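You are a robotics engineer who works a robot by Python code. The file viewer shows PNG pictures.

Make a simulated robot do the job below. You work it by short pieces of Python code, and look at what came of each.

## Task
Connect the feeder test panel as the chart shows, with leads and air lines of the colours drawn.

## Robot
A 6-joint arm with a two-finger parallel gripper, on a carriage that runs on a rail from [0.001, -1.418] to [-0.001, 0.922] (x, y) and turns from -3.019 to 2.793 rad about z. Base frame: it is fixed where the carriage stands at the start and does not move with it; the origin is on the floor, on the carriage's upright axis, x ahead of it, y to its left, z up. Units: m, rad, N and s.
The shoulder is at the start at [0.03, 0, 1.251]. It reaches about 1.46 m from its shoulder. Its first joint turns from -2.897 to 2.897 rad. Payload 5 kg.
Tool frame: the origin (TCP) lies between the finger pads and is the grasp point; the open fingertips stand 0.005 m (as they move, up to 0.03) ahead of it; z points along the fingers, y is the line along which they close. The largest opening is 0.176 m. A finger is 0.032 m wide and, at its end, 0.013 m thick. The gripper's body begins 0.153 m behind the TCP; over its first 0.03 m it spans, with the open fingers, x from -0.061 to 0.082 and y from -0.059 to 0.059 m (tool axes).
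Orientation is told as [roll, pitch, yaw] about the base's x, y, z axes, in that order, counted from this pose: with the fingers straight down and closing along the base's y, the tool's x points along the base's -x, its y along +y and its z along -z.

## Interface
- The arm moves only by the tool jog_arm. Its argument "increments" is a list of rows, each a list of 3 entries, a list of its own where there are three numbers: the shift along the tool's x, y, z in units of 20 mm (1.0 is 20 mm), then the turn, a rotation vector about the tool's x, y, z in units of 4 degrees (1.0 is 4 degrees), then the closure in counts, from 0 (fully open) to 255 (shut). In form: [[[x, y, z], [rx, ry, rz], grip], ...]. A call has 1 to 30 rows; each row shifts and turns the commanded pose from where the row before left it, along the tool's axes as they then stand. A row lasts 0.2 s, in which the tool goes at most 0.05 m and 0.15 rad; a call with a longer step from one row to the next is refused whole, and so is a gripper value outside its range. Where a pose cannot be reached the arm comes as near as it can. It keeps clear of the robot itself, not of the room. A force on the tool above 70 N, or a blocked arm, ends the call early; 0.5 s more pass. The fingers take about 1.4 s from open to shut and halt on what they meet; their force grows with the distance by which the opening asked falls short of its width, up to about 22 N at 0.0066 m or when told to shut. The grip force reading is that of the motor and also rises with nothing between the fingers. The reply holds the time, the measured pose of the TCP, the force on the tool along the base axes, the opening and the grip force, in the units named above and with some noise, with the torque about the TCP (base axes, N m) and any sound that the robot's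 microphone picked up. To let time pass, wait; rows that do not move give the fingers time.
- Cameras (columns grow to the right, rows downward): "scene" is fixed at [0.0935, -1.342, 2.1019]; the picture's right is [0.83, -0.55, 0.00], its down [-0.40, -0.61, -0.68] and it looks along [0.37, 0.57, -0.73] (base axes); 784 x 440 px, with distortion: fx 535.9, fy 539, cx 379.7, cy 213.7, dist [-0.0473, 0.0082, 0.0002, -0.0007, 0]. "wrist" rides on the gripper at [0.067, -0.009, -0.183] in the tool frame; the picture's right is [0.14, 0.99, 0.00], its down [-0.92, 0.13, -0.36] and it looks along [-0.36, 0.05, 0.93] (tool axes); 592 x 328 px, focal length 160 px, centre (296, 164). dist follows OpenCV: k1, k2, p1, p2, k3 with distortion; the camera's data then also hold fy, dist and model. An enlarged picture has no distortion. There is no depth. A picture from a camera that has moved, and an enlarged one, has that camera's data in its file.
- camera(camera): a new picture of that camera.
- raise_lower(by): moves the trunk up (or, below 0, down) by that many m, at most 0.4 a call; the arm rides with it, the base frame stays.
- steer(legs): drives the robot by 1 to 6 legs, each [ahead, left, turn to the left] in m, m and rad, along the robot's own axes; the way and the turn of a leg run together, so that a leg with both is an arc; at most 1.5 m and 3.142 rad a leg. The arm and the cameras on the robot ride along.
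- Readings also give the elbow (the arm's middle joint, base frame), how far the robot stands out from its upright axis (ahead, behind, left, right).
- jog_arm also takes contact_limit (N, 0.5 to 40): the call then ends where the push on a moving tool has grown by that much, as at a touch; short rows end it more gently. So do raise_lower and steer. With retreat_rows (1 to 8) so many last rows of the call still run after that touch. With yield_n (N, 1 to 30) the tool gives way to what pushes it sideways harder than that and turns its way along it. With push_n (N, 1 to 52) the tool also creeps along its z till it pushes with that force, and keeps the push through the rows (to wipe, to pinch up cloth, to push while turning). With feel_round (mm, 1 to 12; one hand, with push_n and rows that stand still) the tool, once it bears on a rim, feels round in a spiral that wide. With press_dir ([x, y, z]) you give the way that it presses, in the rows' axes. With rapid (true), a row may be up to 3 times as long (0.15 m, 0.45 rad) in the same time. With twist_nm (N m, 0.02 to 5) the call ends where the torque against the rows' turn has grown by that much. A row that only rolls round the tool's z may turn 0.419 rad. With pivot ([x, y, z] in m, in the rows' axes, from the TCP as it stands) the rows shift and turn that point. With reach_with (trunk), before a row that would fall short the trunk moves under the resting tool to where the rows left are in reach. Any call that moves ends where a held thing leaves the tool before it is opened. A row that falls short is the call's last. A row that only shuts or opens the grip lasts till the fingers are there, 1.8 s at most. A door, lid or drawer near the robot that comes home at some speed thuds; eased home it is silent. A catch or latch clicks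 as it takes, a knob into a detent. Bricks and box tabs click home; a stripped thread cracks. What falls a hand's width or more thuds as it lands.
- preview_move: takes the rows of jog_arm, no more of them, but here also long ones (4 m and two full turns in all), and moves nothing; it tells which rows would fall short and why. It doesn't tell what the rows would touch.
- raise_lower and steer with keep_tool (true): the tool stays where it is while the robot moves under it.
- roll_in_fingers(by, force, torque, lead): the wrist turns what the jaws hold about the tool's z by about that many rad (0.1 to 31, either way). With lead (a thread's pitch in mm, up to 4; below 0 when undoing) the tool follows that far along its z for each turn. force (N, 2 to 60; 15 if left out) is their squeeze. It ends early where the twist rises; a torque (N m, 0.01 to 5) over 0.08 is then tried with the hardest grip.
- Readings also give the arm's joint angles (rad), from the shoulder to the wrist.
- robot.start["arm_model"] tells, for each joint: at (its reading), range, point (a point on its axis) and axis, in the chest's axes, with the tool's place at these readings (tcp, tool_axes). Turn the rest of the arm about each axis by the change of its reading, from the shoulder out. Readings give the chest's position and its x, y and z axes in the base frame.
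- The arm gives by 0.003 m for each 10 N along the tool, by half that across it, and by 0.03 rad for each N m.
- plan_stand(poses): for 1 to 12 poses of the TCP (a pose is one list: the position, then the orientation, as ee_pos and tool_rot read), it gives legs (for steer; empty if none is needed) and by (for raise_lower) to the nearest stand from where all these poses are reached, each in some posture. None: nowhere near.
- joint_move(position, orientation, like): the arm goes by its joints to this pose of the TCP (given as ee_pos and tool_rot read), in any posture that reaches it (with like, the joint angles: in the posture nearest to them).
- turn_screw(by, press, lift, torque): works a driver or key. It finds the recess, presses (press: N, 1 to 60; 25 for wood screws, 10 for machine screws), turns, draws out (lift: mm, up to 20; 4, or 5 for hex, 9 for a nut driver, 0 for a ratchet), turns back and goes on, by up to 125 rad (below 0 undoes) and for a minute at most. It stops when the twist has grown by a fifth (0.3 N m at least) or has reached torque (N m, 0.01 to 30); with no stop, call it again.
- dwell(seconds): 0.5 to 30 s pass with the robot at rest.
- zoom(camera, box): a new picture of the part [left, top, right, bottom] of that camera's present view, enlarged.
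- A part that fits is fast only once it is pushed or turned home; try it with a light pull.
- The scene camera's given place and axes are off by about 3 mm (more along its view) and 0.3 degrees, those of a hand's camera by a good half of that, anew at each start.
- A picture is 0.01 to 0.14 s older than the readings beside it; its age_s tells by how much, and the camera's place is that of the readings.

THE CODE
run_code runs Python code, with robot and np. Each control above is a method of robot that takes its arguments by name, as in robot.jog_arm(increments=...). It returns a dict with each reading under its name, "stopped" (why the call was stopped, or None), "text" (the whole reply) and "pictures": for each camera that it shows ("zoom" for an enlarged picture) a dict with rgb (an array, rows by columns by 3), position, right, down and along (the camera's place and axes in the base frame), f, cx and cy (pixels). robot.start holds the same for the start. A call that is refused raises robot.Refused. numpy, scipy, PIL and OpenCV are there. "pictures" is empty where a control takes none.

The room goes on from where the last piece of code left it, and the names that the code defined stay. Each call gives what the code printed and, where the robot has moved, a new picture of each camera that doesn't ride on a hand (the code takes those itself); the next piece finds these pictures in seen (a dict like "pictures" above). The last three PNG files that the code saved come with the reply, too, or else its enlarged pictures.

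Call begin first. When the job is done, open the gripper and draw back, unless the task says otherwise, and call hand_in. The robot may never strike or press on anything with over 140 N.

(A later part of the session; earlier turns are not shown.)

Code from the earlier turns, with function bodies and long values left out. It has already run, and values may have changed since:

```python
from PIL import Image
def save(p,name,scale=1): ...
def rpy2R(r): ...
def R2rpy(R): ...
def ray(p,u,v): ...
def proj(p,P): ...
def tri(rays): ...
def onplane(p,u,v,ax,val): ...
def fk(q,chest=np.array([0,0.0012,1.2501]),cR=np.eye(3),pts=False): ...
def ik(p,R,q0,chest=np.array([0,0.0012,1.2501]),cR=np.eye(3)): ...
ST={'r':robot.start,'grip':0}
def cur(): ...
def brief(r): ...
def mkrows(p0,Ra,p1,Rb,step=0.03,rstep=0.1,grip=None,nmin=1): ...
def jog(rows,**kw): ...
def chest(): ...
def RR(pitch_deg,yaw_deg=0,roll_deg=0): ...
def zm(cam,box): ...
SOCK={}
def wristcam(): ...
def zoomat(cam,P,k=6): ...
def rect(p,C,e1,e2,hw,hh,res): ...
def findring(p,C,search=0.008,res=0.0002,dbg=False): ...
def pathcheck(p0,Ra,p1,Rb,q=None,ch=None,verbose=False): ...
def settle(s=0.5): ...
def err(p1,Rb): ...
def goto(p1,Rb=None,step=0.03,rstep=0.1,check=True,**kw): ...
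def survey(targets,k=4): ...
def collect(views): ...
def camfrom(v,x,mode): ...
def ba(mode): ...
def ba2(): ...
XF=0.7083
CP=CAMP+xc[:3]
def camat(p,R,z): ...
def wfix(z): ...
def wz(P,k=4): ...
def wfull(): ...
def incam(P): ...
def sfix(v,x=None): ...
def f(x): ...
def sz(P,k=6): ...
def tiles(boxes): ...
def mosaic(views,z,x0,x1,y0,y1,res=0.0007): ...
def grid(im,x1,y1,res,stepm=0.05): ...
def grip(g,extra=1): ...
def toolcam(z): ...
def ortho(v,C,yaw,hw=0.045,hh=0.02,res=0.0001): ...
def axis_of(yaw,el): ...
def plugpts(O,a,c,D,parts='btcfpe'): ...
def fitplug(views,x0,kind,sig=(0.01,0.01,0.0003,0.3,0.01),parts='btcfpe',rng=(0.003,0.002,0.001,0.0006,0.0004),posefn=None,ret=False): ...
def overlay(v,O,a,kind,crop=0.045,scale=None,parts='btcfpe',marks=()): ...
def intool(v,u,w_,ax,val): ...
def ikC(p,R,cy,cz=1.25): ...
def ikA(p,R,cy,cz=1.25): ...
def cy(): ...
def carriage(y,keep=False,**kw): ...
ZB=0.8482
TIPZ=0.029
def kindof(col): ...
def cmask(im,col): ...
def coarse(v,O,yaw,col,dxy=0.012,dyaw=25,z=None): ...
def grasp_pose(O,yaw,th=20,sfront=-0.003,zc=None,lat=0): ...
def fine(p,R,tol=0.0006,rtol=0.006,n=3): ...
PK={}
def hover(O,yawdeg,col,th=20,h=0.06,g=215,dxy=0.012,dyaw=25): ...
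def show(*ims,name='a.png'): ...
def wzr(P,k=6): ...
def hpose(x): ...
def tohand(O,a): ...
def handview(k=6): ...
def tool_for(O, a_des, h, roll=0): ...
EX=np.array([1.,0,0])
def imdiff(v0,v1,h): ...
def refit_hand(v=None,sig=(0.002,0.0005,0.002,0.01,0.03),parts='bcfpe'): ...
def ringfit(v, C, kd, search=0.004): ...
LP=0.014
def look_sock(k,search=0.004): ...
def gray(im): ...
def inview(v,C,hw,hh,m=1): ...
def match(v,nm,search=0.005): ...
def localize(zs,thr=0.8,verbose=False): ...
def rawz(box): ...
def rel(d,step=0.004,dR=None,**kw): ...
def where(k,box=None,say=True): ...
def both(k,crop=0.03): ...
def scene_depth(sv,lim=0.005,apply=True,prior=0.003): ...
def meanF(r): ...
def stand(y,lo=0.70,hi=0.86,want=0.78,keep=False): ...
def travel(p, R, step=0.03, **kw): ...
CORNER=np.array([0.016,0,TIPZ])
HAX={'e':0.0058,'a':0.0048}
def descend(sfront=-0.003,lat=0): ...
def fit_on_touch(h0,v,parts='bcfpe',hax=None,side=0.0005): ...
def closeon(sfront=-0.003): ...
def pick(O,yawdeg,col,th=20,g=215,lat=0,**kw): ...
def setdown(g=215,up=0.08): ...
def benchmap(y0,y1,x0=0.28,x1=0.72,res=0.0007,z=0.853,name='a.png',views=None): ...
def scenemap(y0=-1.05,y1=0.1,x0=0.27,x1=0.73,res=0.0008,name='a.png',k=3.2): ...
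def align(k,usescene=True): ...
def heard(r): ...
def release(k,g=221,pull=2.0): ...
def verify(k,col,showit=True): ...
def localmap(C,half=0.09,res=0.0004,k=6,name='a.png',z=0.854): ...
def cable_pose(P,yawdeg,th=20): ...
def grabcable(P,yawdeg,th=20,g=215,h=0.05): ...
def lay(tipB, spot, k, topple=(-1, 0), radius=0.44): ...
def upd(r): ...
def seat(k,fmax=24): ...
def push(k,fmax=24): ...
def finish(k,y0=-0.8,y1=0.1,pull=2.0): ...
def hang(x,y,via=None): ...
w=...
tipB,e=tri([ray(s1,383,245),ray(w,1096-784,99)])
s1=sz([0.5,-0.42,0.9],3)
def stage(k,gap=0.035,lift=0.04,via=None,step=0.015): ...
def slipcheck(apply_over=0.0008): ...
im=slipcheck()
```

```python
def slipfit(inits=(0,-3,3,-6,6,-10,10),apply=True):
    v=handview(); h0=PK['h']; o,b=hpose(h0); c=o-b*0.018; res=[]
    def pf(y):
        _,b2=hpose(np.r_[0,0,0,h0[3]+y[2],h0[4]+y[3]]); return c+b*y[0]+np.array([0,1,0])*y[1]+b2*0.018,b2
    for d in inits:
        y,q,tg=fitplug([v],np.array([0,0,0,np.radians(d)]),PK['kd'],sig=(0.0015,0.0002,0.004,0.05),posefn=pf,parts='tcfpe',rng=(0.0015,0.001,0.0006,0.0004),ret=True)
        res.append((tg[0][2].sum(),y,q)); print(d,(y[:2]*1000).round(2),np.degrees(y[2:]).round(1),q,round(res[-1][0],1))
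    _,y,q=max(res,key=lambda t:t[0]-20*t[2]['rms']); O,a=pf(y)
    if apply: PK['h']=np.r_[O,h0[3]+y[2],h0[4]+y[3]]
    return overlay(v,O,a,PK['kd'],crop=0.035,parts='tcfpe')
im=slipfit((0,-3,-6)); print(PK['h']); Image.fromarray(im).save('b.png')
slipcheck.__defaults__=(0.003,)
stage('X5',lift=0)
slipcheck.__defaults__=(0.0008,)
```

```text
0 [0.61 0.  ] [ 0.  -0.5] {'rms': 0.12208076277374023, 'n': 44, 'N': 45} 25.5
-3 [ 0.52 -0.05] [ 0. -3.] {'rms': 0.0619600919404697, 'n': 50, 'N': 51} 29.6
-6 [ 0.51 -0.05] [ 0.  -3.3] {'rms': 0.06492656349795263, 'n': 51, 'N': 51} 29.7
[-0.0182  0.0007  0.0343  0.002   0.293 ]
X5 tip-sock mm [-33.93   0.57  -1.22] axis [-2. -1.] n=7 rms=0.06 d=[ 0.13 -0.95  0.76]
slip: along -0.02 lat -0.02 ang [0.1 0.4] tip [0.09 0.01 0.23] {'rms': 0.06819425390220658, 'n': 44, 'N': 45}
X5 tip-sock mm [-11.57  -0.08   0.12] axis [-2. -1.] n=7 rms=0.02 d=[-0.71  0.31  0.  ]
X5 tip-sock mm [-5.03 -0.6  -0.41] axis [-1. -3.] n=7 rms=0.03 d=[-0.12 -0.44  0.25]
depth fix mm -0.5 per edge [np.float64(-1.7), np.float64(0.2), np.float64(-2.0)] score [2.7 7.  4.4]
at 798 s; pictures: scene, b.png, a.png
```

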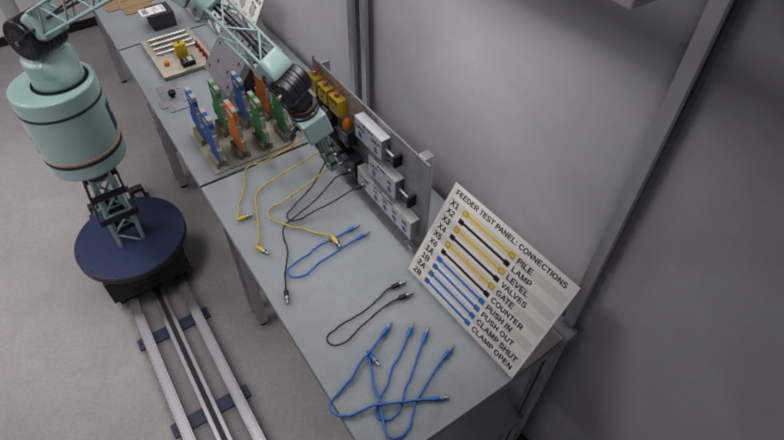

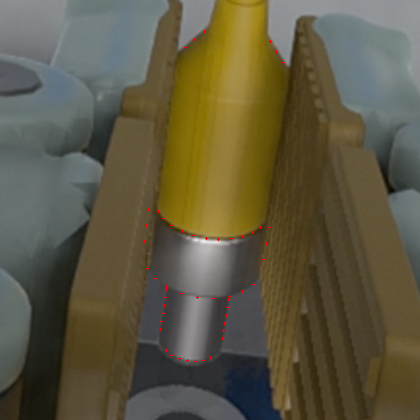

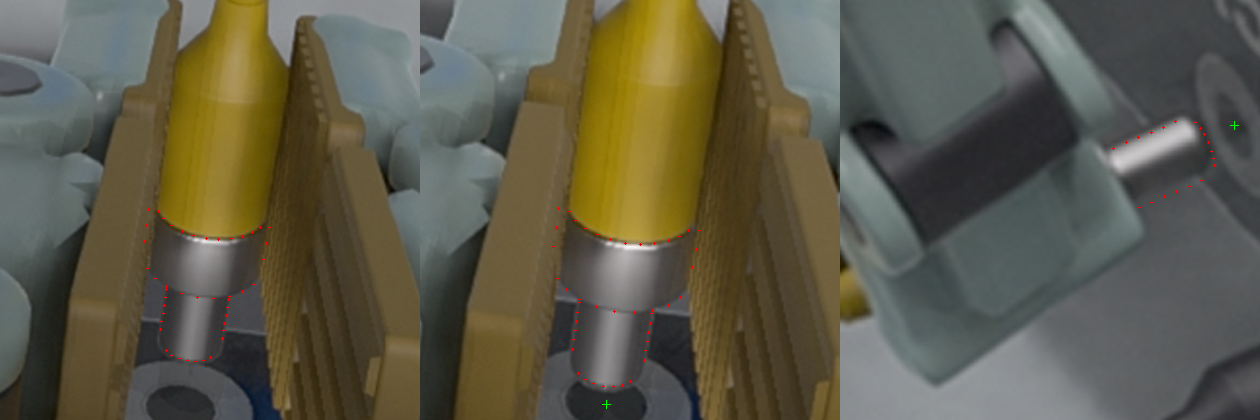

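```python
def depth(d):
    o,b=hpose(PK['h']); rayd=(o+b*0.008-CP); rayd/=np.linalg.norm(rayd); PK['h']=PK['h'].copy(); PK['h'][:3]+=rayd*d
depth(-0.001); PK['e']=where('X5')[0]
finish('X5')
```

```text
X5 tip-sock mm [-5.66 -0.64  0.36] axis [-1. -3.] n=7 rms=0.03 d=[-0.12 -0.44  0.25]
X5 tip-sock mm [-2.34  0.07 -0.1 ] axis [-1. -3.] n=7 rms=0.02 d=[ 0.01 -0.45  0.79]
X5 tip-sock mm [ 6.11  0.07 -0.72] axis [-2. -7.] n=7 rms=0.03 d=[-0.13  0.17  0.23]
push False [-3.35 -1.61 -0.82]
   >> 807.0 heard: snap
X5 tip-sock mm [13.94 -0.04 -0.69] axis [ -0. -18.] n=7 rms=0.03 d=[-0.01 -0.33  0.2 ]
forces [[-6.1, -0.3, -0.5], [-11.5, 1.2, -0.7], [-10.9, 0.8, -1.0], [-15.8, 1.5, 1.8]]
pushed True
X5 tip-sock mm [13.86  0.03 -0.26] axis [-3.  3.] n=7 rms=0.03 d=[-0.34 -0.95  1.3 ]
pull test [-3.8, 2.0, 6.2]
X5 seat mm [-0.4 -0.  -0. ] [0.  0.1] {'rms': 0.07563794153815755, 'n': 35, 'N': 35} 13
released True
at 819 s; pictures: scene, b.png, a.png
```

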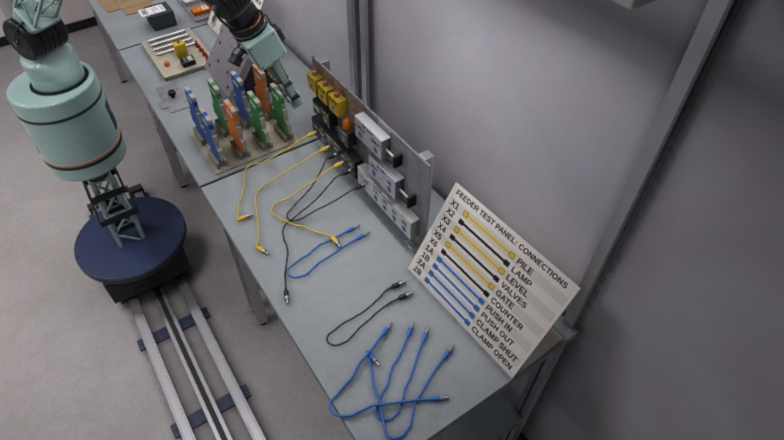

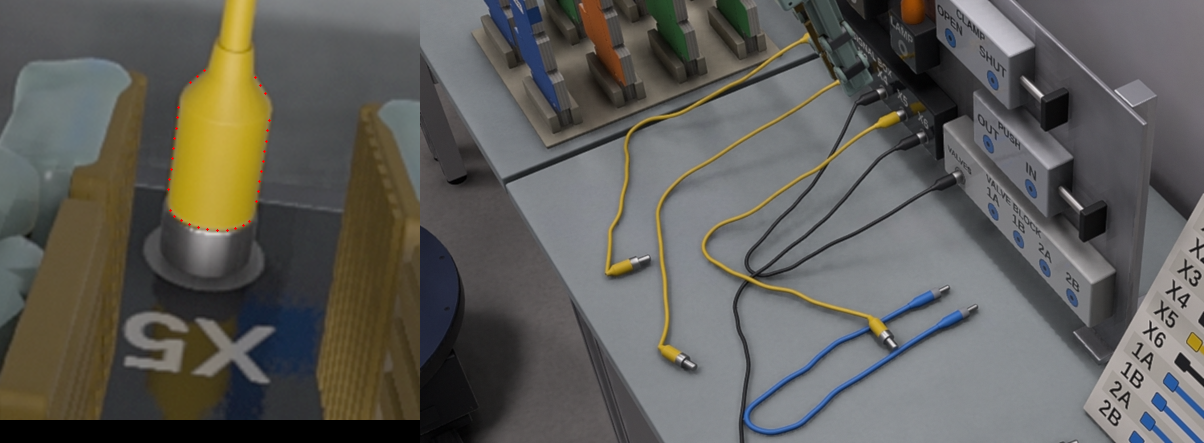

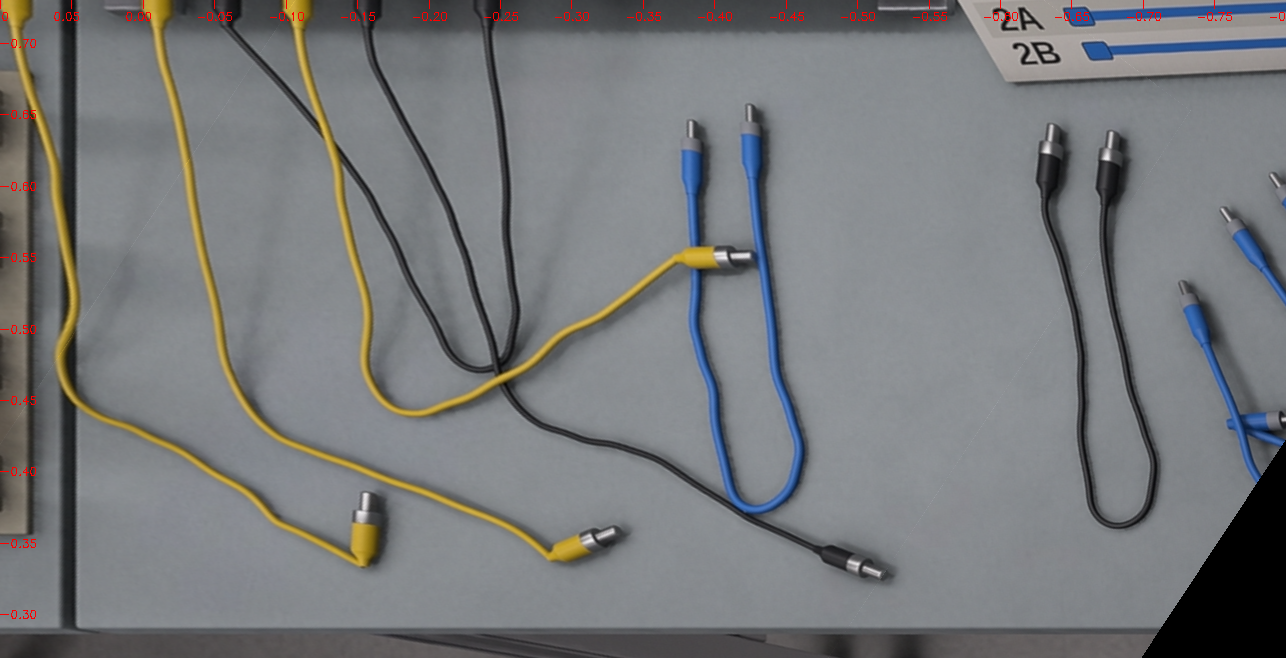

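```python
travel([0.56,-0.64,1.12],RR(20,-3))
if pick([0.628,-0.636],-4,'k'):
    Image.open('a.png').save('b.png')
    s1,w=hang(0.56,-0.60,via=[[0.58,-0.63,1.2],[0.58,-0.62,1.38]])
```

```text
plug [ 0.6289 -0.6384  0.855 ] yaw -6.7 el 0.2 score 0.86 {'rms': 0.10026915690216519, 'n': 66, 'N': 69}
refit [ 0.6297 -0.6385  0.8545] [-6.7  0.2] {'rms': 0.14523824211858485, 'n': 62, 'N': 69}
down True [0.1 0.2 0.7] [0.32, -0.21, 1.29]
open: front corner -1.9 lateral 0.2 side 0.8 {'rms': 0.11218982439508776, 'n': 55, 'N': 63}
closed 0.0137 21.9 [-0.18, -0.07, -0.4]
in hand [-0.0167  0.0007  0.035 ] [ 0.3 20.4] front corner -2.8 {'rms': 0.07095879283471981, 'n': 41, 'N': 45}
at 854 s; pictures: scene, b.png, a.png
```

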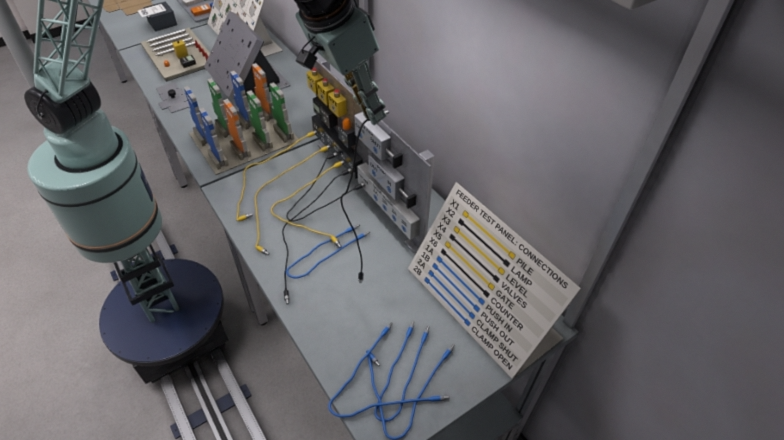

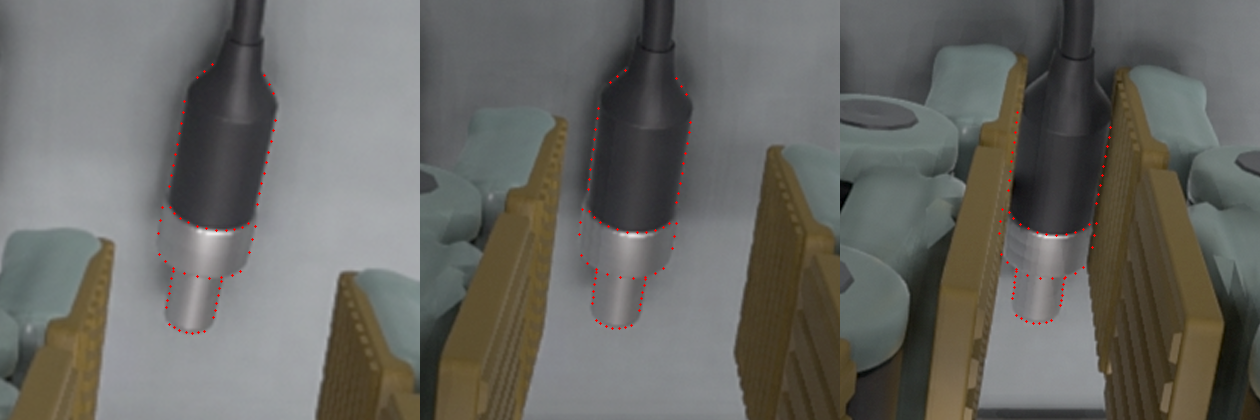

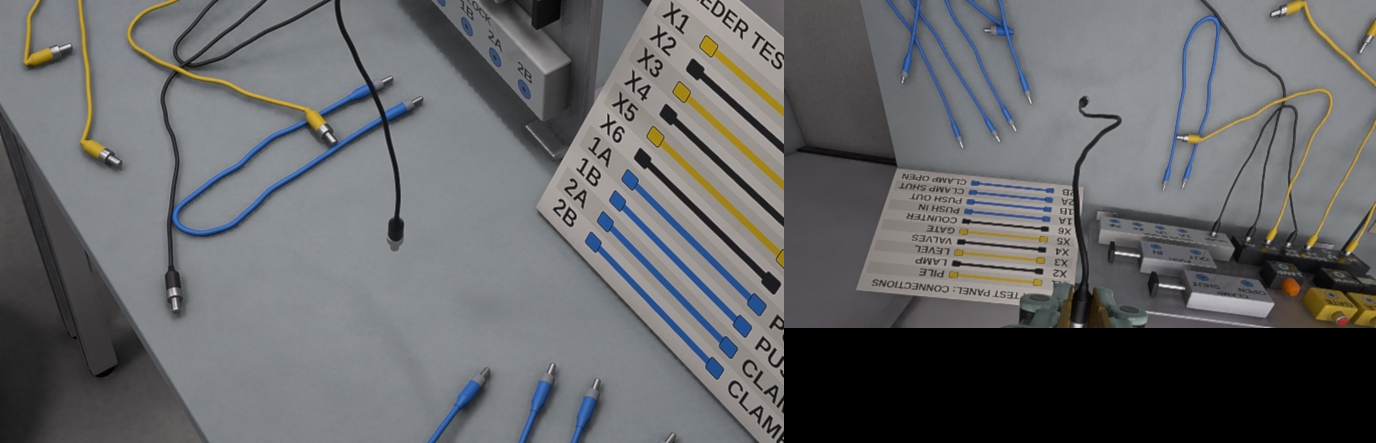

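```python
def lay(tipB,spot,k,topple=(-1,0)):
    p,R=cur(); t=np.array([topple[0],topple[1],0.]); t/=np.linalg.norm(t)
    d=np.array([spot[0]-tipB[0],spot[1]-tipB[1],ZB+0.012-tipB[2]])
    goto(p+d-t*0.005,R,step=0.005); settle(1.5)
    rel([0,0,-0.012]+t*0.012,step=0.004); rel([0,0,-0.045]+t*0.045,step=0.004); settle()
    tp,tR=tool_for(SOCK[k]-EX*(LP+0.06),EX,PK['h']); p,R=cur()
    mid=0.5*(p+tp)+np.array([0,0,0.04]); mid[0]=min(mid[0],0.58)
    def fixcar(pa,pb):
        lo=max(pa[1],pb[1])+0.63; hi=min(pa[1],pb[1])+0.92
        if not lo<=cy()<=hi: carriage(np.clip(pb[1]+0.76,lo,hi),keep=True)
    fixcar(p,mid); goto(mid,tR,step=0.01); fixcar(mid,tp); goto(tp+[-0.01,0,0.03],tR,step=0.01)
BOXW=[140,75,452,248]
tipB,e=tri([ray(s1,395,250),ray(w,1084-784,99)]); print(tipB,e)
lay(tipB,[0.52,-0.585],'LAMP',topple=(-0.5,1))
s1=sz([0.5,-0.38,0.95],3); stage('LAMP',lift=0); save(s1,'b.png')
```

```text
[ 0.5022 -0.6246  0.9395] [0.00046133692187280196, 0.0004613369218727579]
LAMP tip-sock mm [-35.61  -0.63   0.86] axis [-2. -0.] n=18 rms=0.07 d=[ 0.31 -0.26  0.81]
slip: along -0.03 lat -0.04 ang [-0.1  0.1] tip [ 0.04 -0.08  0.03] {'rms': 0.1258288483424356, 'n': 45, 'N': 45}
LAMP tip-sock mm [-12.04   0.16  -1.22] axis [-2. -0.] n=20 rms=0.06 d=[-0.33 -0.76  0.43]
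LAMP tip-sock mm [-5.26 -0.93  0.06] axis [-2. -0.] n=22 rms=0.06 d=[-0.84  0.04  0.12]
depth fix mm 0.4 per edge [np.float64(-0.2), np.float64(1.0), np.float64(-2.5)] score [3.6 6.6 3.2]
at 892 s; pictures: scene, a.png, b.png
```

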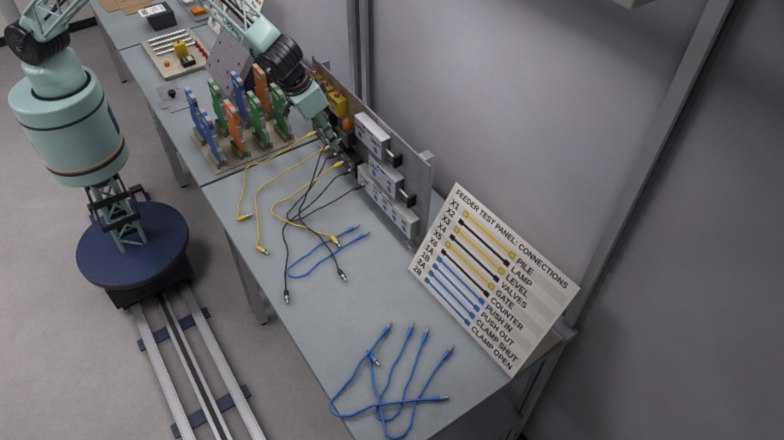

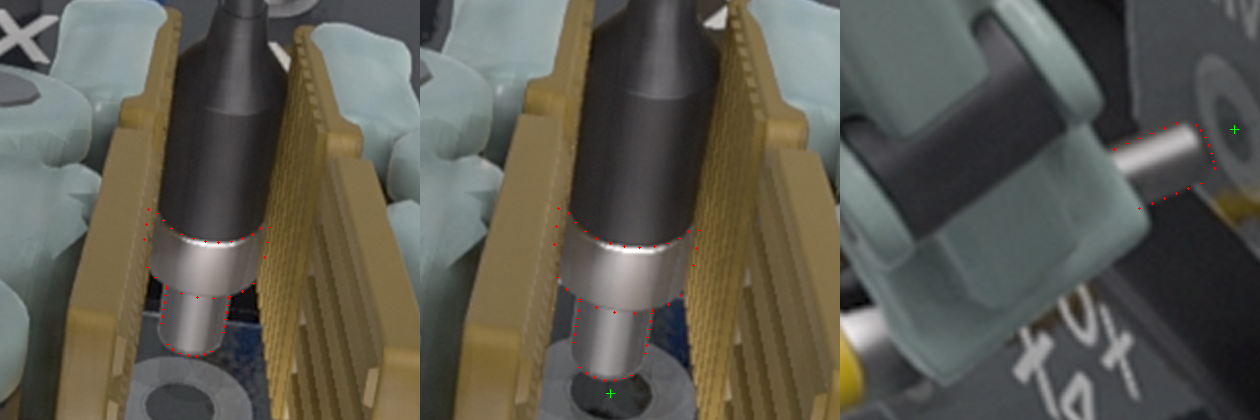

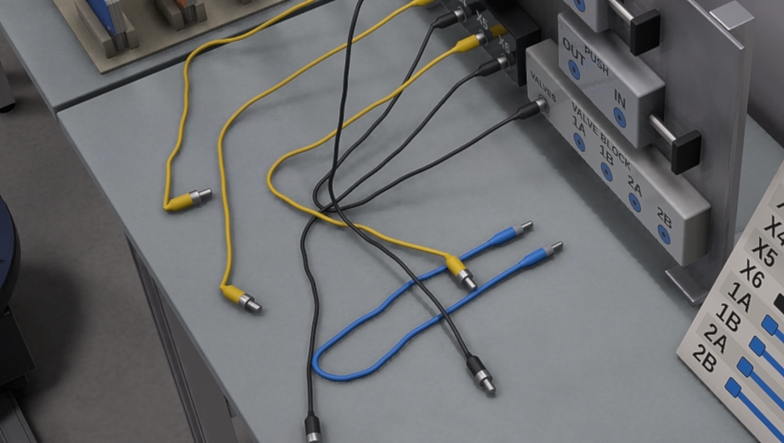

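```python
finish('LAMP')
```

```text
LAMP tip-sock mm [-1.8   0.46 -0.2 ] axis [-2. -0.] n=21 rms=0.05 d=[ 0.62 -0.28  0.26]
LAMP tip-sock mm [-1.81  0.47 -0.18] axis [-1. -0.] n=21 rms=0.06 d=[ 0.61 -0.27  0.27]
LAMP tip-sock mm [ 5.38  0.26 -0.58] axis [-3. -6.] n=21 rms=0.05 d=[ 0.34  0.16 -0.2 ]
push False [-3.5   0.07 -1.79]
   >> 901.1 heard: snap
LAMP tip-sock mm [14.73  0.21 -0.68] axis [ -3. -14.] n=21 rms=0.06 d=[-0.18  0.54  0.54]
forces [[-4.3, -0.6, -0.4], [-7.9, -0.2, -0.2], [-10.1, -0.7, -1.9], [-9.0, -0.2, -1.4], [-15.1, -1.8, -1.4]]
pushed True
LAMP tip-sock mm [14.67  0.22 -0.33] axis [-2.  0.] n=21 rms=0.05 d=[-0.22  0.55  0.51]
pull test [-5.8, -1.5, 1.8, 6.2]
LAMP seat mm [-0.1  0.2  0. ] [-0.1 -1. ] {'rms': 0.16207362321421082, 'n': 35, 'N': 35} 19
released True
at 915 s; pictures: scene, b.png, a.png
```

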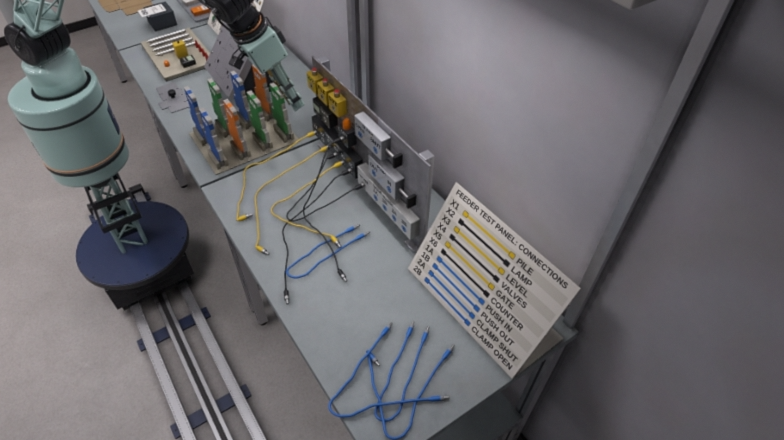

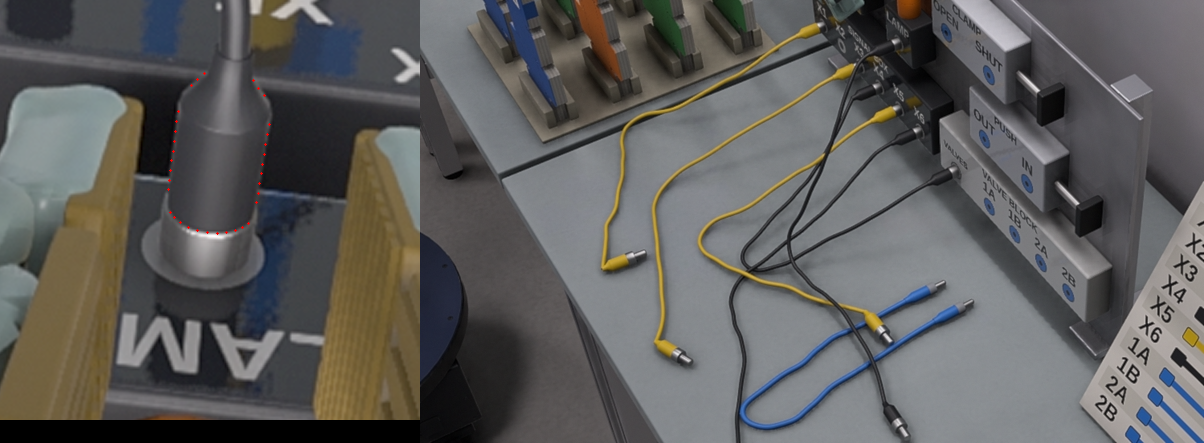

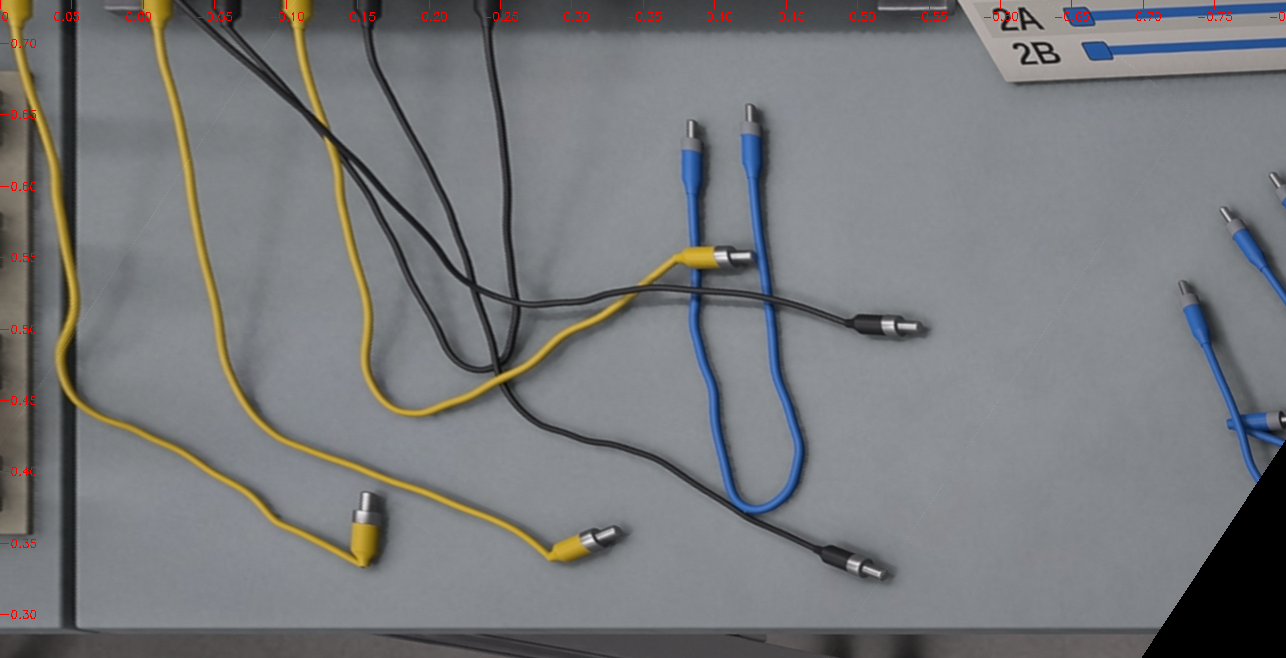

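```python
def approach_pick(O,yawdeg,off=0.84,z=1.20):
    gp,gR=grasp_pose(np.array([O[0],O[1],0.855]),np.radians(yawdeg))
    p,R=cur()
    if p[2]<z-0.01 or p[0]>0.57: goto([min(p[0],0.56),p[1],max(p[2],z)],R)
    p,R=cur(); dy=gp[1]+off-cy()
    # carriage move with the tool riding along, kept inside the panel's width
    ride=np.clip(dy,-0.95-p[1],-0.02-p[1]) if p[1]<-0.02 else min(dy,0)
    if abs(dy)>0.03:
        ride=np.clip(ride,min(0,gp[1]-p[1]),max(0,gp[1]-p[1]))
        if abs(ride)>0.02: carriage(cy()+ride)
        if abs(gp[1]+off-cy())>0.03: 
            goto([gp[0],gp[1],max(z,cur()[0][2])],R) if 0.55<cy()-gp[1]<0.97 else None
            carriage(gp[1]+off,keep=True)
    p,R=cur(); y0=np.degrees(R2rpy(R)[2])
    if abs(yawdeg-y0)>120: goto([gp[0],gp[1],z],RR(20,0.5*(y0+yawdeg)))
    goto([gp[0],gp[1],z-0.04],gR); print('stand',round(cy()-gp[1],2),ST['r']['joint angles'])
approach_pick([0.502,-0.529],-94)
if pick([0.502,-0.529],-94,'k'):
    Image.open('a.png').save('b.png')
    rel([0,0.01,0.06],step=0.008); goto([0.50,-0.45,1.12],RR(20,-70),step=0.012); goto([0.50,-0.36,1.20],RR(20,0),step=0.012)
    carriage(cy()+0.27); settle(); save(sz([0.55,-0.15,1.0],3),'c.png'); brief(ST['r'])
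```

```text
stand 0.83 [0.984, 0.714, 0.0, 1.485, -0.335, 0.684, 0.888]
plug [ 0.5017 -0.5348  0.8551] yaw -93.1 el 0.1 score 0.73 {'rms': 0.09382553286640066, 'n': 63, 'N': 69}
refit [ 0.5012 -0.5336  0.8549] [-92.  -0.] {'rms': 0.13562691748794856, 'n': 57, 'N': 69}
down True [ 0.3 -0.3  1.7] [0.35, -0.32, 0.48]
open: front corner -2.0 lateral -0.2 side -0.8 {'rms': 0.11000272182954636, 'n': 51, 'N': 63}
closed 0.0142 21.1 [-0.16, 0.16, 0.12]
in hand [-0.0164 -0.0009  0.0347] [-6.6 20.2] front corner -2.4 {'rms': 0.12791131582948964, 'n': 38, 'N': 45}
t=944.0 p=[0.5011, -0.0857, 1.1989] rot=[0.0, -0.351, 0.007] F=[0.0, -0.3, -0.2] T=[0.0, -0.02, -0.02] w=0.0142 gf=21.9 stop=None ['mean force: [-0.2, -0.1, -0.33]']
at 944 s; pictures: scene, a.png, b.png, c.png
```

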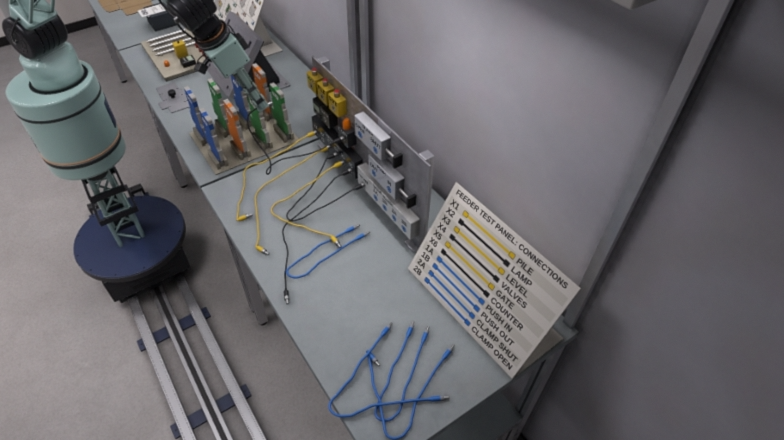

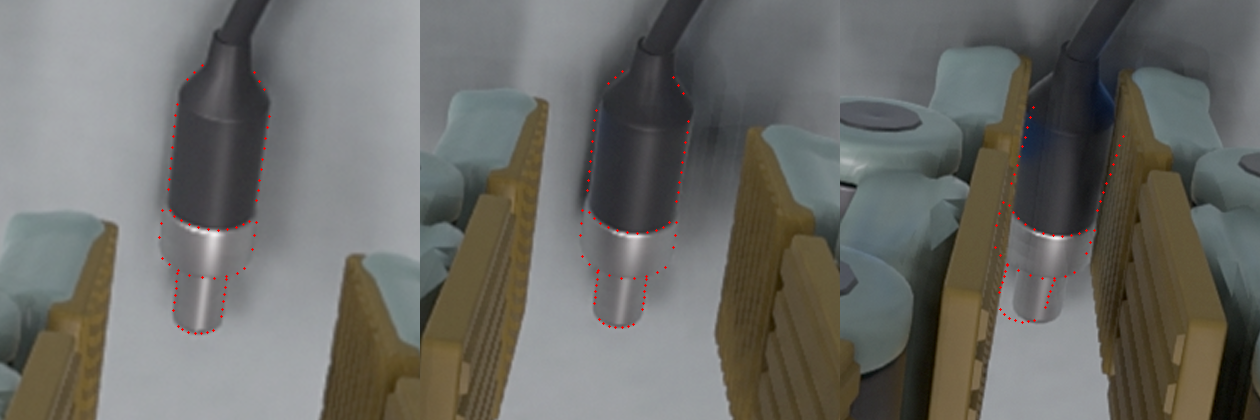

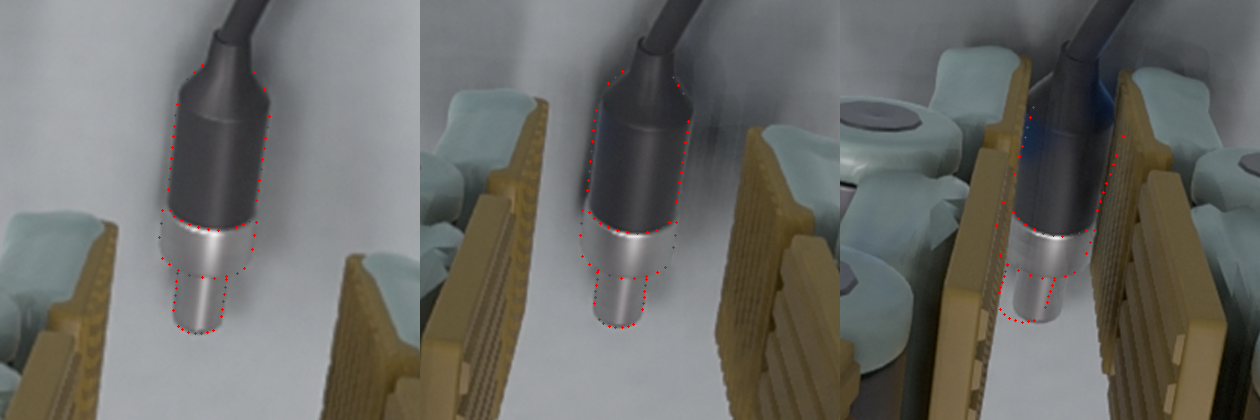

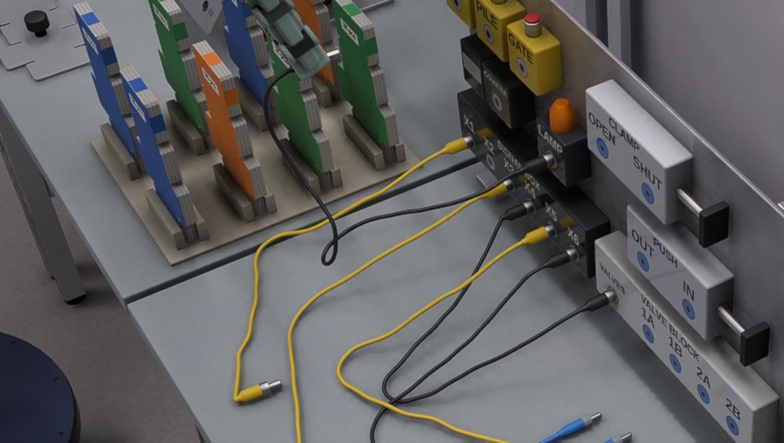

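```python
import os
def fit_on_touch(h0,v,parts='bcfpe',hax=None,closed=None):
    kd=PK['kd']; p,R=cur(); up=RR(PK['th']).T@[0,0,1]; o,b=hpose(h0); hax=HAX[kd] if hax is None else hax
    closed=('t' not in parts) if closed is None else closed
    o=o+up*(hax-up@(o-CORNER))
    def pf(y): return hpose(np.r_[o+b*y[0]+np.array([0,1,0])*y[1]+up*y[2],h0[3]+y[3],h0[4]+y[4]])
    y,q=fitplug([v],np.zeros(5),kd,sig=(0.003,0.00015,0.00005,0.003,0.003) if closed else (0.003,0.002,0.00005,0.03,0.003),posefn=pf,parts=parts,rng=(0.003,0.002,0.001,0.0006,0.0004))
    O,a=pf(y); h=np.r_[O,h0[3]+y[3],h0[4]+y[4]]
    return h,q,float((np.array([-0.016,0,TIPZ])-O)@a)
_co=closeon
def closeon(sfront=-0.003):
    x=PK['x']; kd=PK['kd']; h=tohand(x[:3],axis_of(x[3],0)); v=handview()
    h,q,sf=fit_on_touch(h,v,parts='btcfpe'); print('open: front corner',round(sf*1000,1),'lateral',round(h[1]*1000,1),'side',round(np.degrees(h[3]),1),q)
    if abs(sf-sfront)>0.0013:
        a=axis_of(x[3],0); rel([0,0,0.002]); rel(a*(sfront-sf)*-1*-1*0.8); r=rel([0,0,-0.005],step=0.001,contact_limit=2.5); settle()
        h[:3]-=hpose(h)[1]*(sfront-sf)*0.8
    r=grip(255,extra=2); r=settle(); print('closed',r['gripper_width'],r['gripper_force'],r['mean force'])
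    h[1]=0.0007;h[3]=0.0; v=handview()
    h,q,sf=fit_on_touch(h,v,parts='cfpe'); PK['h']=h; PK['hv']=v; print('in hand',h[:3],np.degrees(h[3:]).round(1),'front corner',round(sf*1000,1),q)
    return overlay(v,*hpose(h),kd,parts='cfpe')
def pick(O,yawdeg,col,th=20,g=215,lat=0,**kw):
    im0=hover(O,yawdeg,col,th=th,g=g,**kw); im1,ok=descend(lat=lat)
    if not ok: show(im0,im1,name='p.png'); return False
    im2=closeon(); show(im1,im2,name='p.png'); return True
def finish(k,y0=-0.8,y1=0.1,pull=2.0):
    ok=push(k); print('pushed',ok)
    if ok:
        print('released',release(k,pull=pull))
        p,R=cur(); goto([0.56,p[1],max(1.28,p[2]+0.03)],RR(20)); scenemap(y0=y0,y1=y1,res=0.0008,name='m.png')
    return ok
h=PK['h'].copy(); h[1]=0.0007; h[3]=0
PK['h'],q,sf=fit_on_touch(h,PK['hv'],parts='cfpe'); print(PK['h'],q,sf)
stage('X2',lift=0,via=[([0.56,-0.05,1.10],RR(20))],step=0.012); save(sz([0.55,-0.15,1.0],3),'c.png')
```

```text
[-0.0164  0.0006  0.0346 -0.0011  0.353 ] {'rms': 0.10812756703153217, 'n': 39, 'N': 45} -0.002293807964737209
X2 tip-sock mm [-34.55  -1.32  -0.32] axis [-1. -4.] n=6 rms=0.03 d=[ 0.93 -0.4   0.47]
slip: along -0.01 lat -0.07 ang [-0.2  1.6] tip [ 0.35 -0.21  0.87] {'rms': 0.08952441538994797, 'n': 42, 'N': 45}
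X2 tip-sock mm [-12.37  -0.64  -0.42] axis [ -5. -24.] n=4 rms=0.02 d=[ 0.42 -0.64 -0.82]
X2 tip-sock mm [-5.84 -0.35 -0.67] axis [ -6. -24.] n=4 rms=0.02 d=[ 0.04 -1.3  -0.57]
depth fix mm -1.3 per edge [np.float64(-1.8), np.float64(-0.2), np.float64(-2.3)] score [5.6 6.7 4.9]
at 956 s; pictures: scene, a.png, c.png
```

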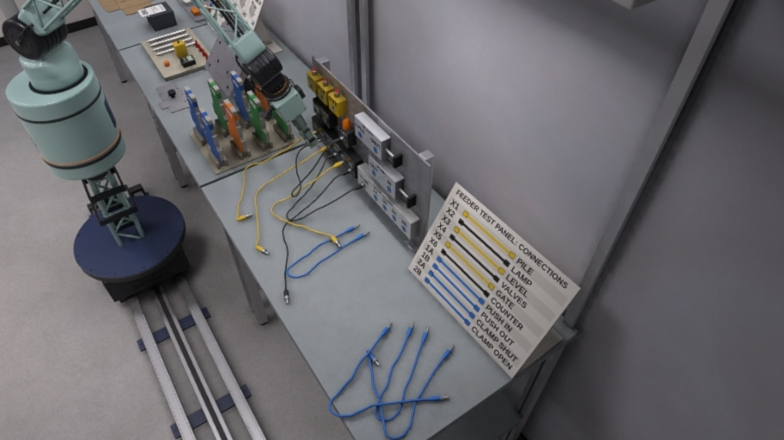

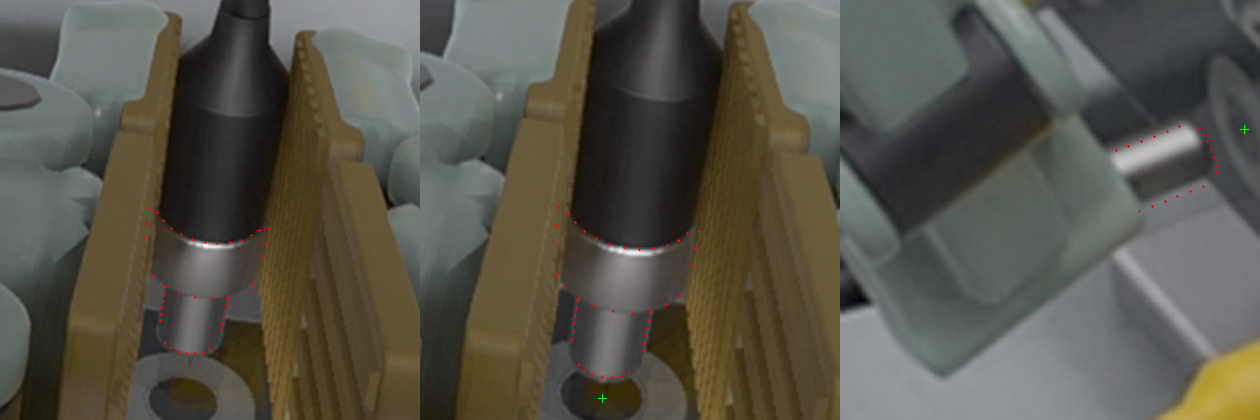

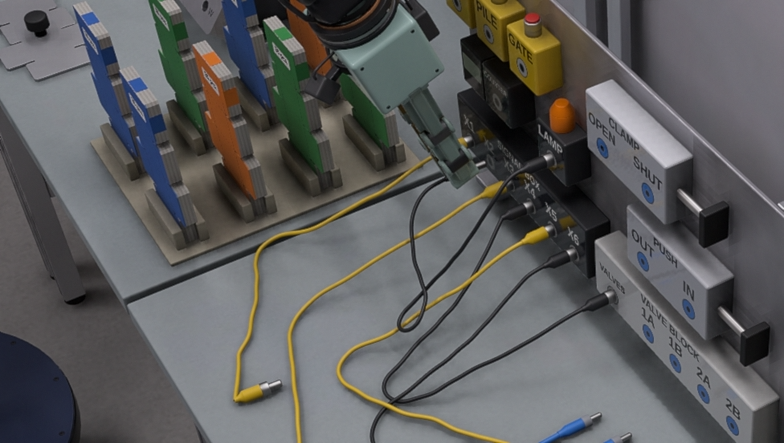

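```python
PK['h'],q,sf=fit_on_touch(h,PK['hv'],parts='cfpe'); slipcheck.__defaults__=(0.0013,)
depth(-0.0005)
e,ax,info=where('X2'); rel([-e[0]-0.005,-e[1],-e[2]]); settle(); PK['e'],ax,info=where('X2'); both('X2'); scene_depth(PK['last'][1],apply=False)
finish('X2')
```

```text
X2 tip-sock mm [-6.16 -0.16  0.64] axis [-2.  4.] n=4 rms=0.02 d=[ 0.04 -1.3  -0.57]
X2 tip-sock mm [-4.81  0.23  0.53] axis [-1.  4.] n=3 rms=0.02 d=[ 0.79 -0.65  0.43]
depth fix mm 0.2 per edge [np.float64(-0.1), np.float64(1.5), np.float64(-2.2)] score [5.4 6.3 4.1]
X2 tip-sock mm [-1.47  0.21 -0.39] axis [-1.  4.] n=3 rms=0.01 d=[-0.17 -1.77  0.1 ]
X2 tip-sock mm [5.88 0.26 0.21] axis [0. 1.] n=3 rms=0.02 d=[-0.24 -1.74  0.72]
push False [-2.95  0.06 -0.55]
   >> 966.1 heard: snap
X2 tip-sock mm [14.31 -0.17 -0.08] axis [-2. -9.] n=3 rms=0.02 d=[ 0.15 -1.06  0.34]
forces [[-4.9, 0.9, -0.0], [-8.5, -0.3, -0.0], [-8.6, -1.0, -1.4], [-9.6, 0.2, -3.4], [-17.5, 1.8, -1.2]]
pushed True
X2 tip-sock mm [12.54  0.18  0.46] axis [-2. -2.] n=3 rms=0.02 d=[ 0.09 -0.33  0.39]
pull test [-3.7, -0.4, 2.0]
X2 seat mm [-1.9  0.1 -0.1] [ 0.  -0.1] {'rms': 0.17516748015212835, 'n': 35, 'N': 35} 6
released False
at 980 s; pictures: scene, a.png, m.png
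```

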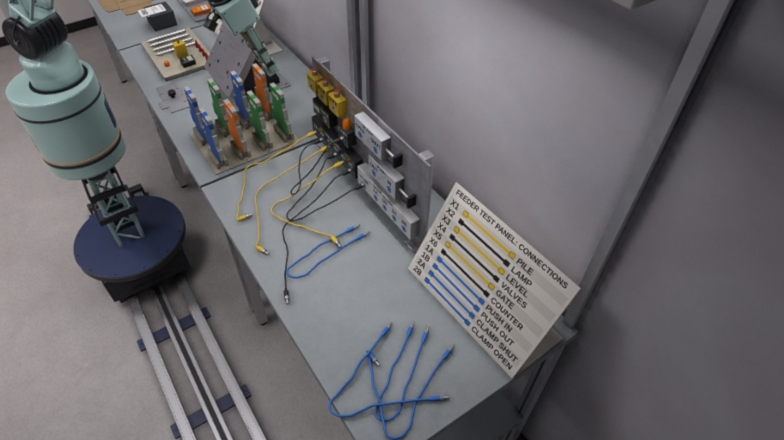

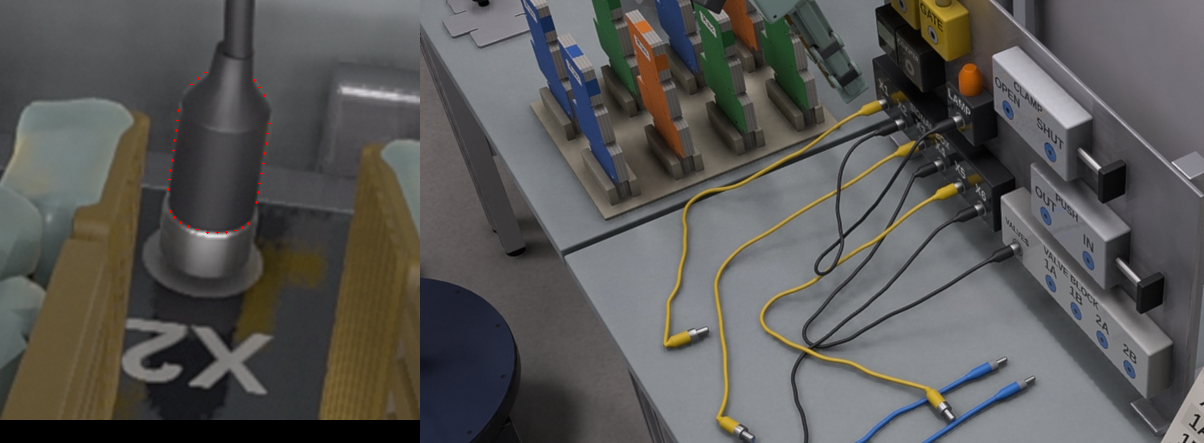

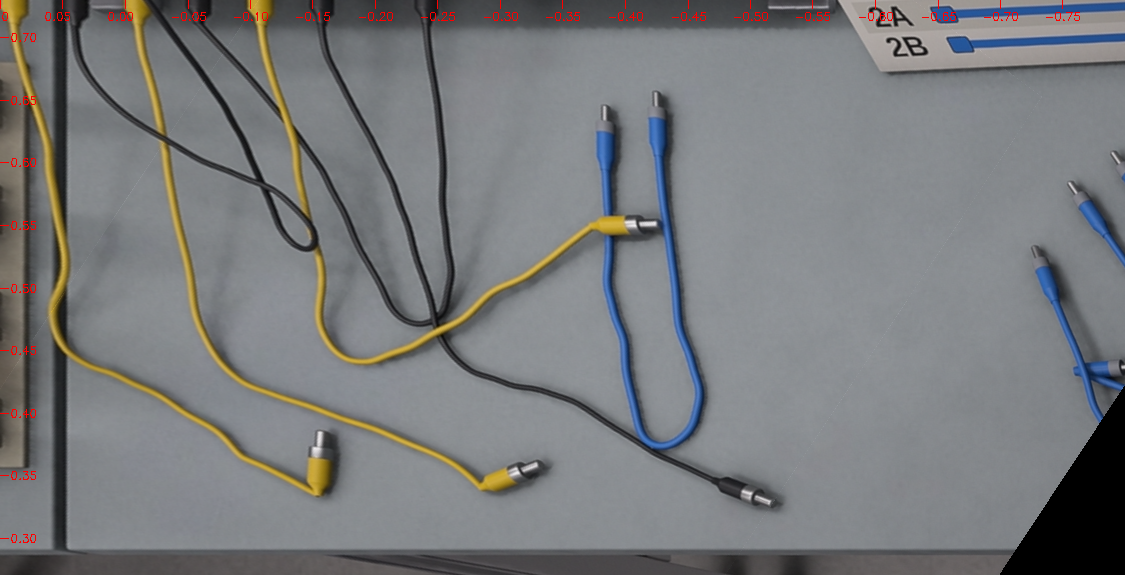

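```python
def regrip(k,col,gap=0.0):
    PK['col']=col; PK['kd']=kindof(col); PK['th']=20
    PK['h']=np.array([-0.0168,0.0007,0.0340,0,np.radians(20)])
    tp,tR=tool_for(SOCK[k]-EX*gap,EX,PK['h'])
    if ST['grip']!=221: grip(221)
    goto(tp-tR[:,2]*0.10-EX*0.01,tR,step=0.02); goto(tp-tR[:,2]*0.035-EX*0.002,tR,step=0.01); settle()
    if np.linalg.norm(err(tp,tR)[1])>0.005: rel([0,0,0],dR=tR@cur()[1].T); settle()
    pv,Rv,info=localize([rawz(BOXW)]); d=tp-pv; print(info['n'],d)
    rel(d-tR[:,2]*0.02); r=rel(tR[:,2]*0.02,step=0.003,contact_limit=4); settle(); print('stopped',r['stopped'])
    e,ax,info=where(k); rel([-(e[0]-LP+gap),-e[1],-e[2]]); settle(); e,ax,info=where(k)
    r=grip(255,extra=2); r=settle(); print(r['gripper_width'],r['mean force']); where(k)
regrip('X2','k',0.0019); im=both('X2')[0]
for i in range(8):
    r=rel([0.0015,0,0],step=0.0005); r=settle(); print(r['mean force'],end=' '); e,ax,info=where('X2')
    if meanF(r)[0]<-22: break
show(im,both('X2')[0])
```

```text
5 [ 0.0134 -0.0008 -0.0329]
stopped None
X2 tip-sock mm [12.77  0.48 -0.21] axis [ 0. -1.] n=3 rms=0.01 d=[0.58 0.03 0.34]
X2 tip-sock mm [12.28 -0.41 -0.29] axis [-0. -1.] n=3 rms=0.01 d=[0.49 0.04 0.26]
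0.0142 [-0.13, 0.42, -0.28]
X2 tip-sock mm [12.27 -0.34 -0.36] axis [ 0. -1.] n=3 rms=0.01 d=[0.49 0.01 0.29]
[-2.96, 2.15, 0.57] X2 tip-sock mm [12.09 -0.31 -0.41] axis [ 3. -5.] n=3 rms=0.02 d=[ 0.31 -0.03  0.2 ]
[-3.43, 0.74, 1.26] X2 tip-sock mm [13.19 -0.08 -0.24] axis [ 2. -7.] n=3 rms=0.11 d=[-1.14 -0.93  0.25]
[-5.19, 1.07, 1.58] X2 tip-sock mm [13.5   0.16  0.11] axis [  3. -16.] n=3 rms=0.04 d=[-0.08 -0.47  1.17]
[-6.61, 2.02, 0.82] X2 tip-sock mm [16.22  0.07 -0.04] axis [-0. 10.] n=3 rms=0.06 d=[ 0.85 -0.95  0.16]
[-8.43, 3.44, 1.63] X2 tip-sock mm [17.11 -0.35 -1.1 ] axis [ 5. 19.] n=3 rms=0.13 d=[ 0.41  0.2  -0.67]
[-12.14, 1.51, 2.59] X2 tip-sock mm [15.68  0.09 -0.4 ] axis [  4. -23.] n=3 rms=0.15 d=[-0.32 -0.45  1.45]
[-16.47, 2.34, 1.14] X2 tip-sock mm [17.02 -0.36 -1.8 ] axis [  6. -30.] n=3 rms=0.12 d=[ 0.02 -1.08 -0.26]
[-21.8, 0.42, 2.22] X2 tip-sock mm [16.89 -0.18 -1.5 ] axis [ -0. -50.] n=3 rms=0.05 d=[-0.16 -0.46  0.34]
at 1014 s; pictures: scene, a.png
```

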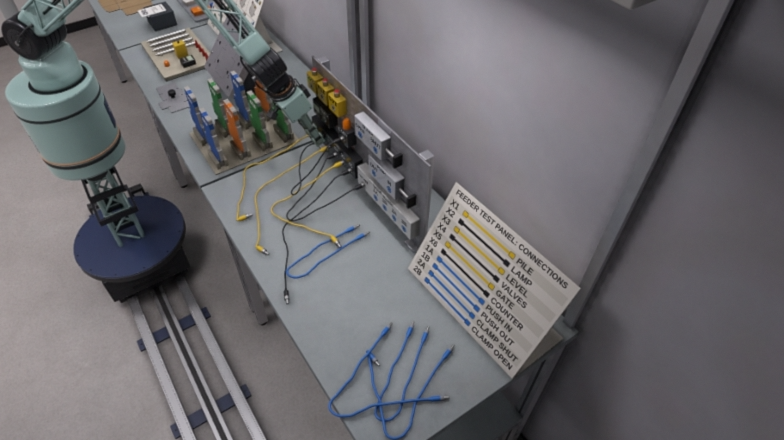

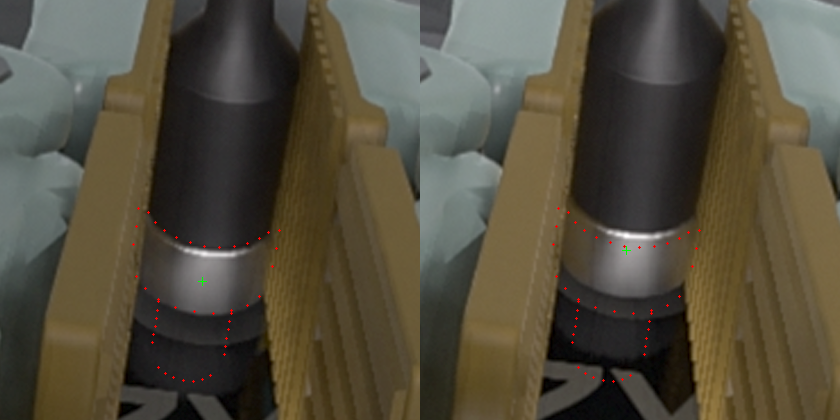

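```python
def plugseat(k):
    # seat of the plug in the hand picture, from the collar edge and the ring
    z=rawz(BOXW); pv,Rv,info=localize([z]); p,R=cur()
    z=zoomat('wrist',SOCK[k]-EX*0.008,6); z['f0']=z['f']; v=camat(pv,Rv,z)
    x,q=fitplug([v],np.r_[SOCK[k],0,0],PK['kd'],sig=(0.004,0.0003,0.0001,0.005,0.005),parts='cf')
    return round((x[0]-XF)*1000,2),overlay(v,SOCK[k],EX,PK['kd'],crop=0.025,parts='cf'),round((pv+Rv@hpose(PK['h'])[0])[0]*1000-XF*1000,2)
ims=[]
for i in range(9):
    rel([-0.0015 if i else -0.005,0,0],step=0.001); r=settle(); s,im,hx=plugseat('X2'); print(r['mean force'],'plug',s,'hand',hx,r['gripper_width']); ims.append(im)
    if meanF(r)[0]>5 or s<-1.5: break
show(ims[0],ims[-1])
```

```text
[-5.47, 1.04, -0.35] plug -0.55 hand 2.12 0.0142
[-3.49, 1.92, -0.27] plug 0.09 hand 2.71 0.0142
[-3.57, 1.8, -0.38] plug -0.3 hand 3.03 0.0142
[0.24, 1.26, 0.29] plug -0.04 hand 2.24 0.0142
[1.74, 1.01, 0.57] plug -1.9 hand -1.29 0.0142
at 1036 s; pictures: scene, a.png
```

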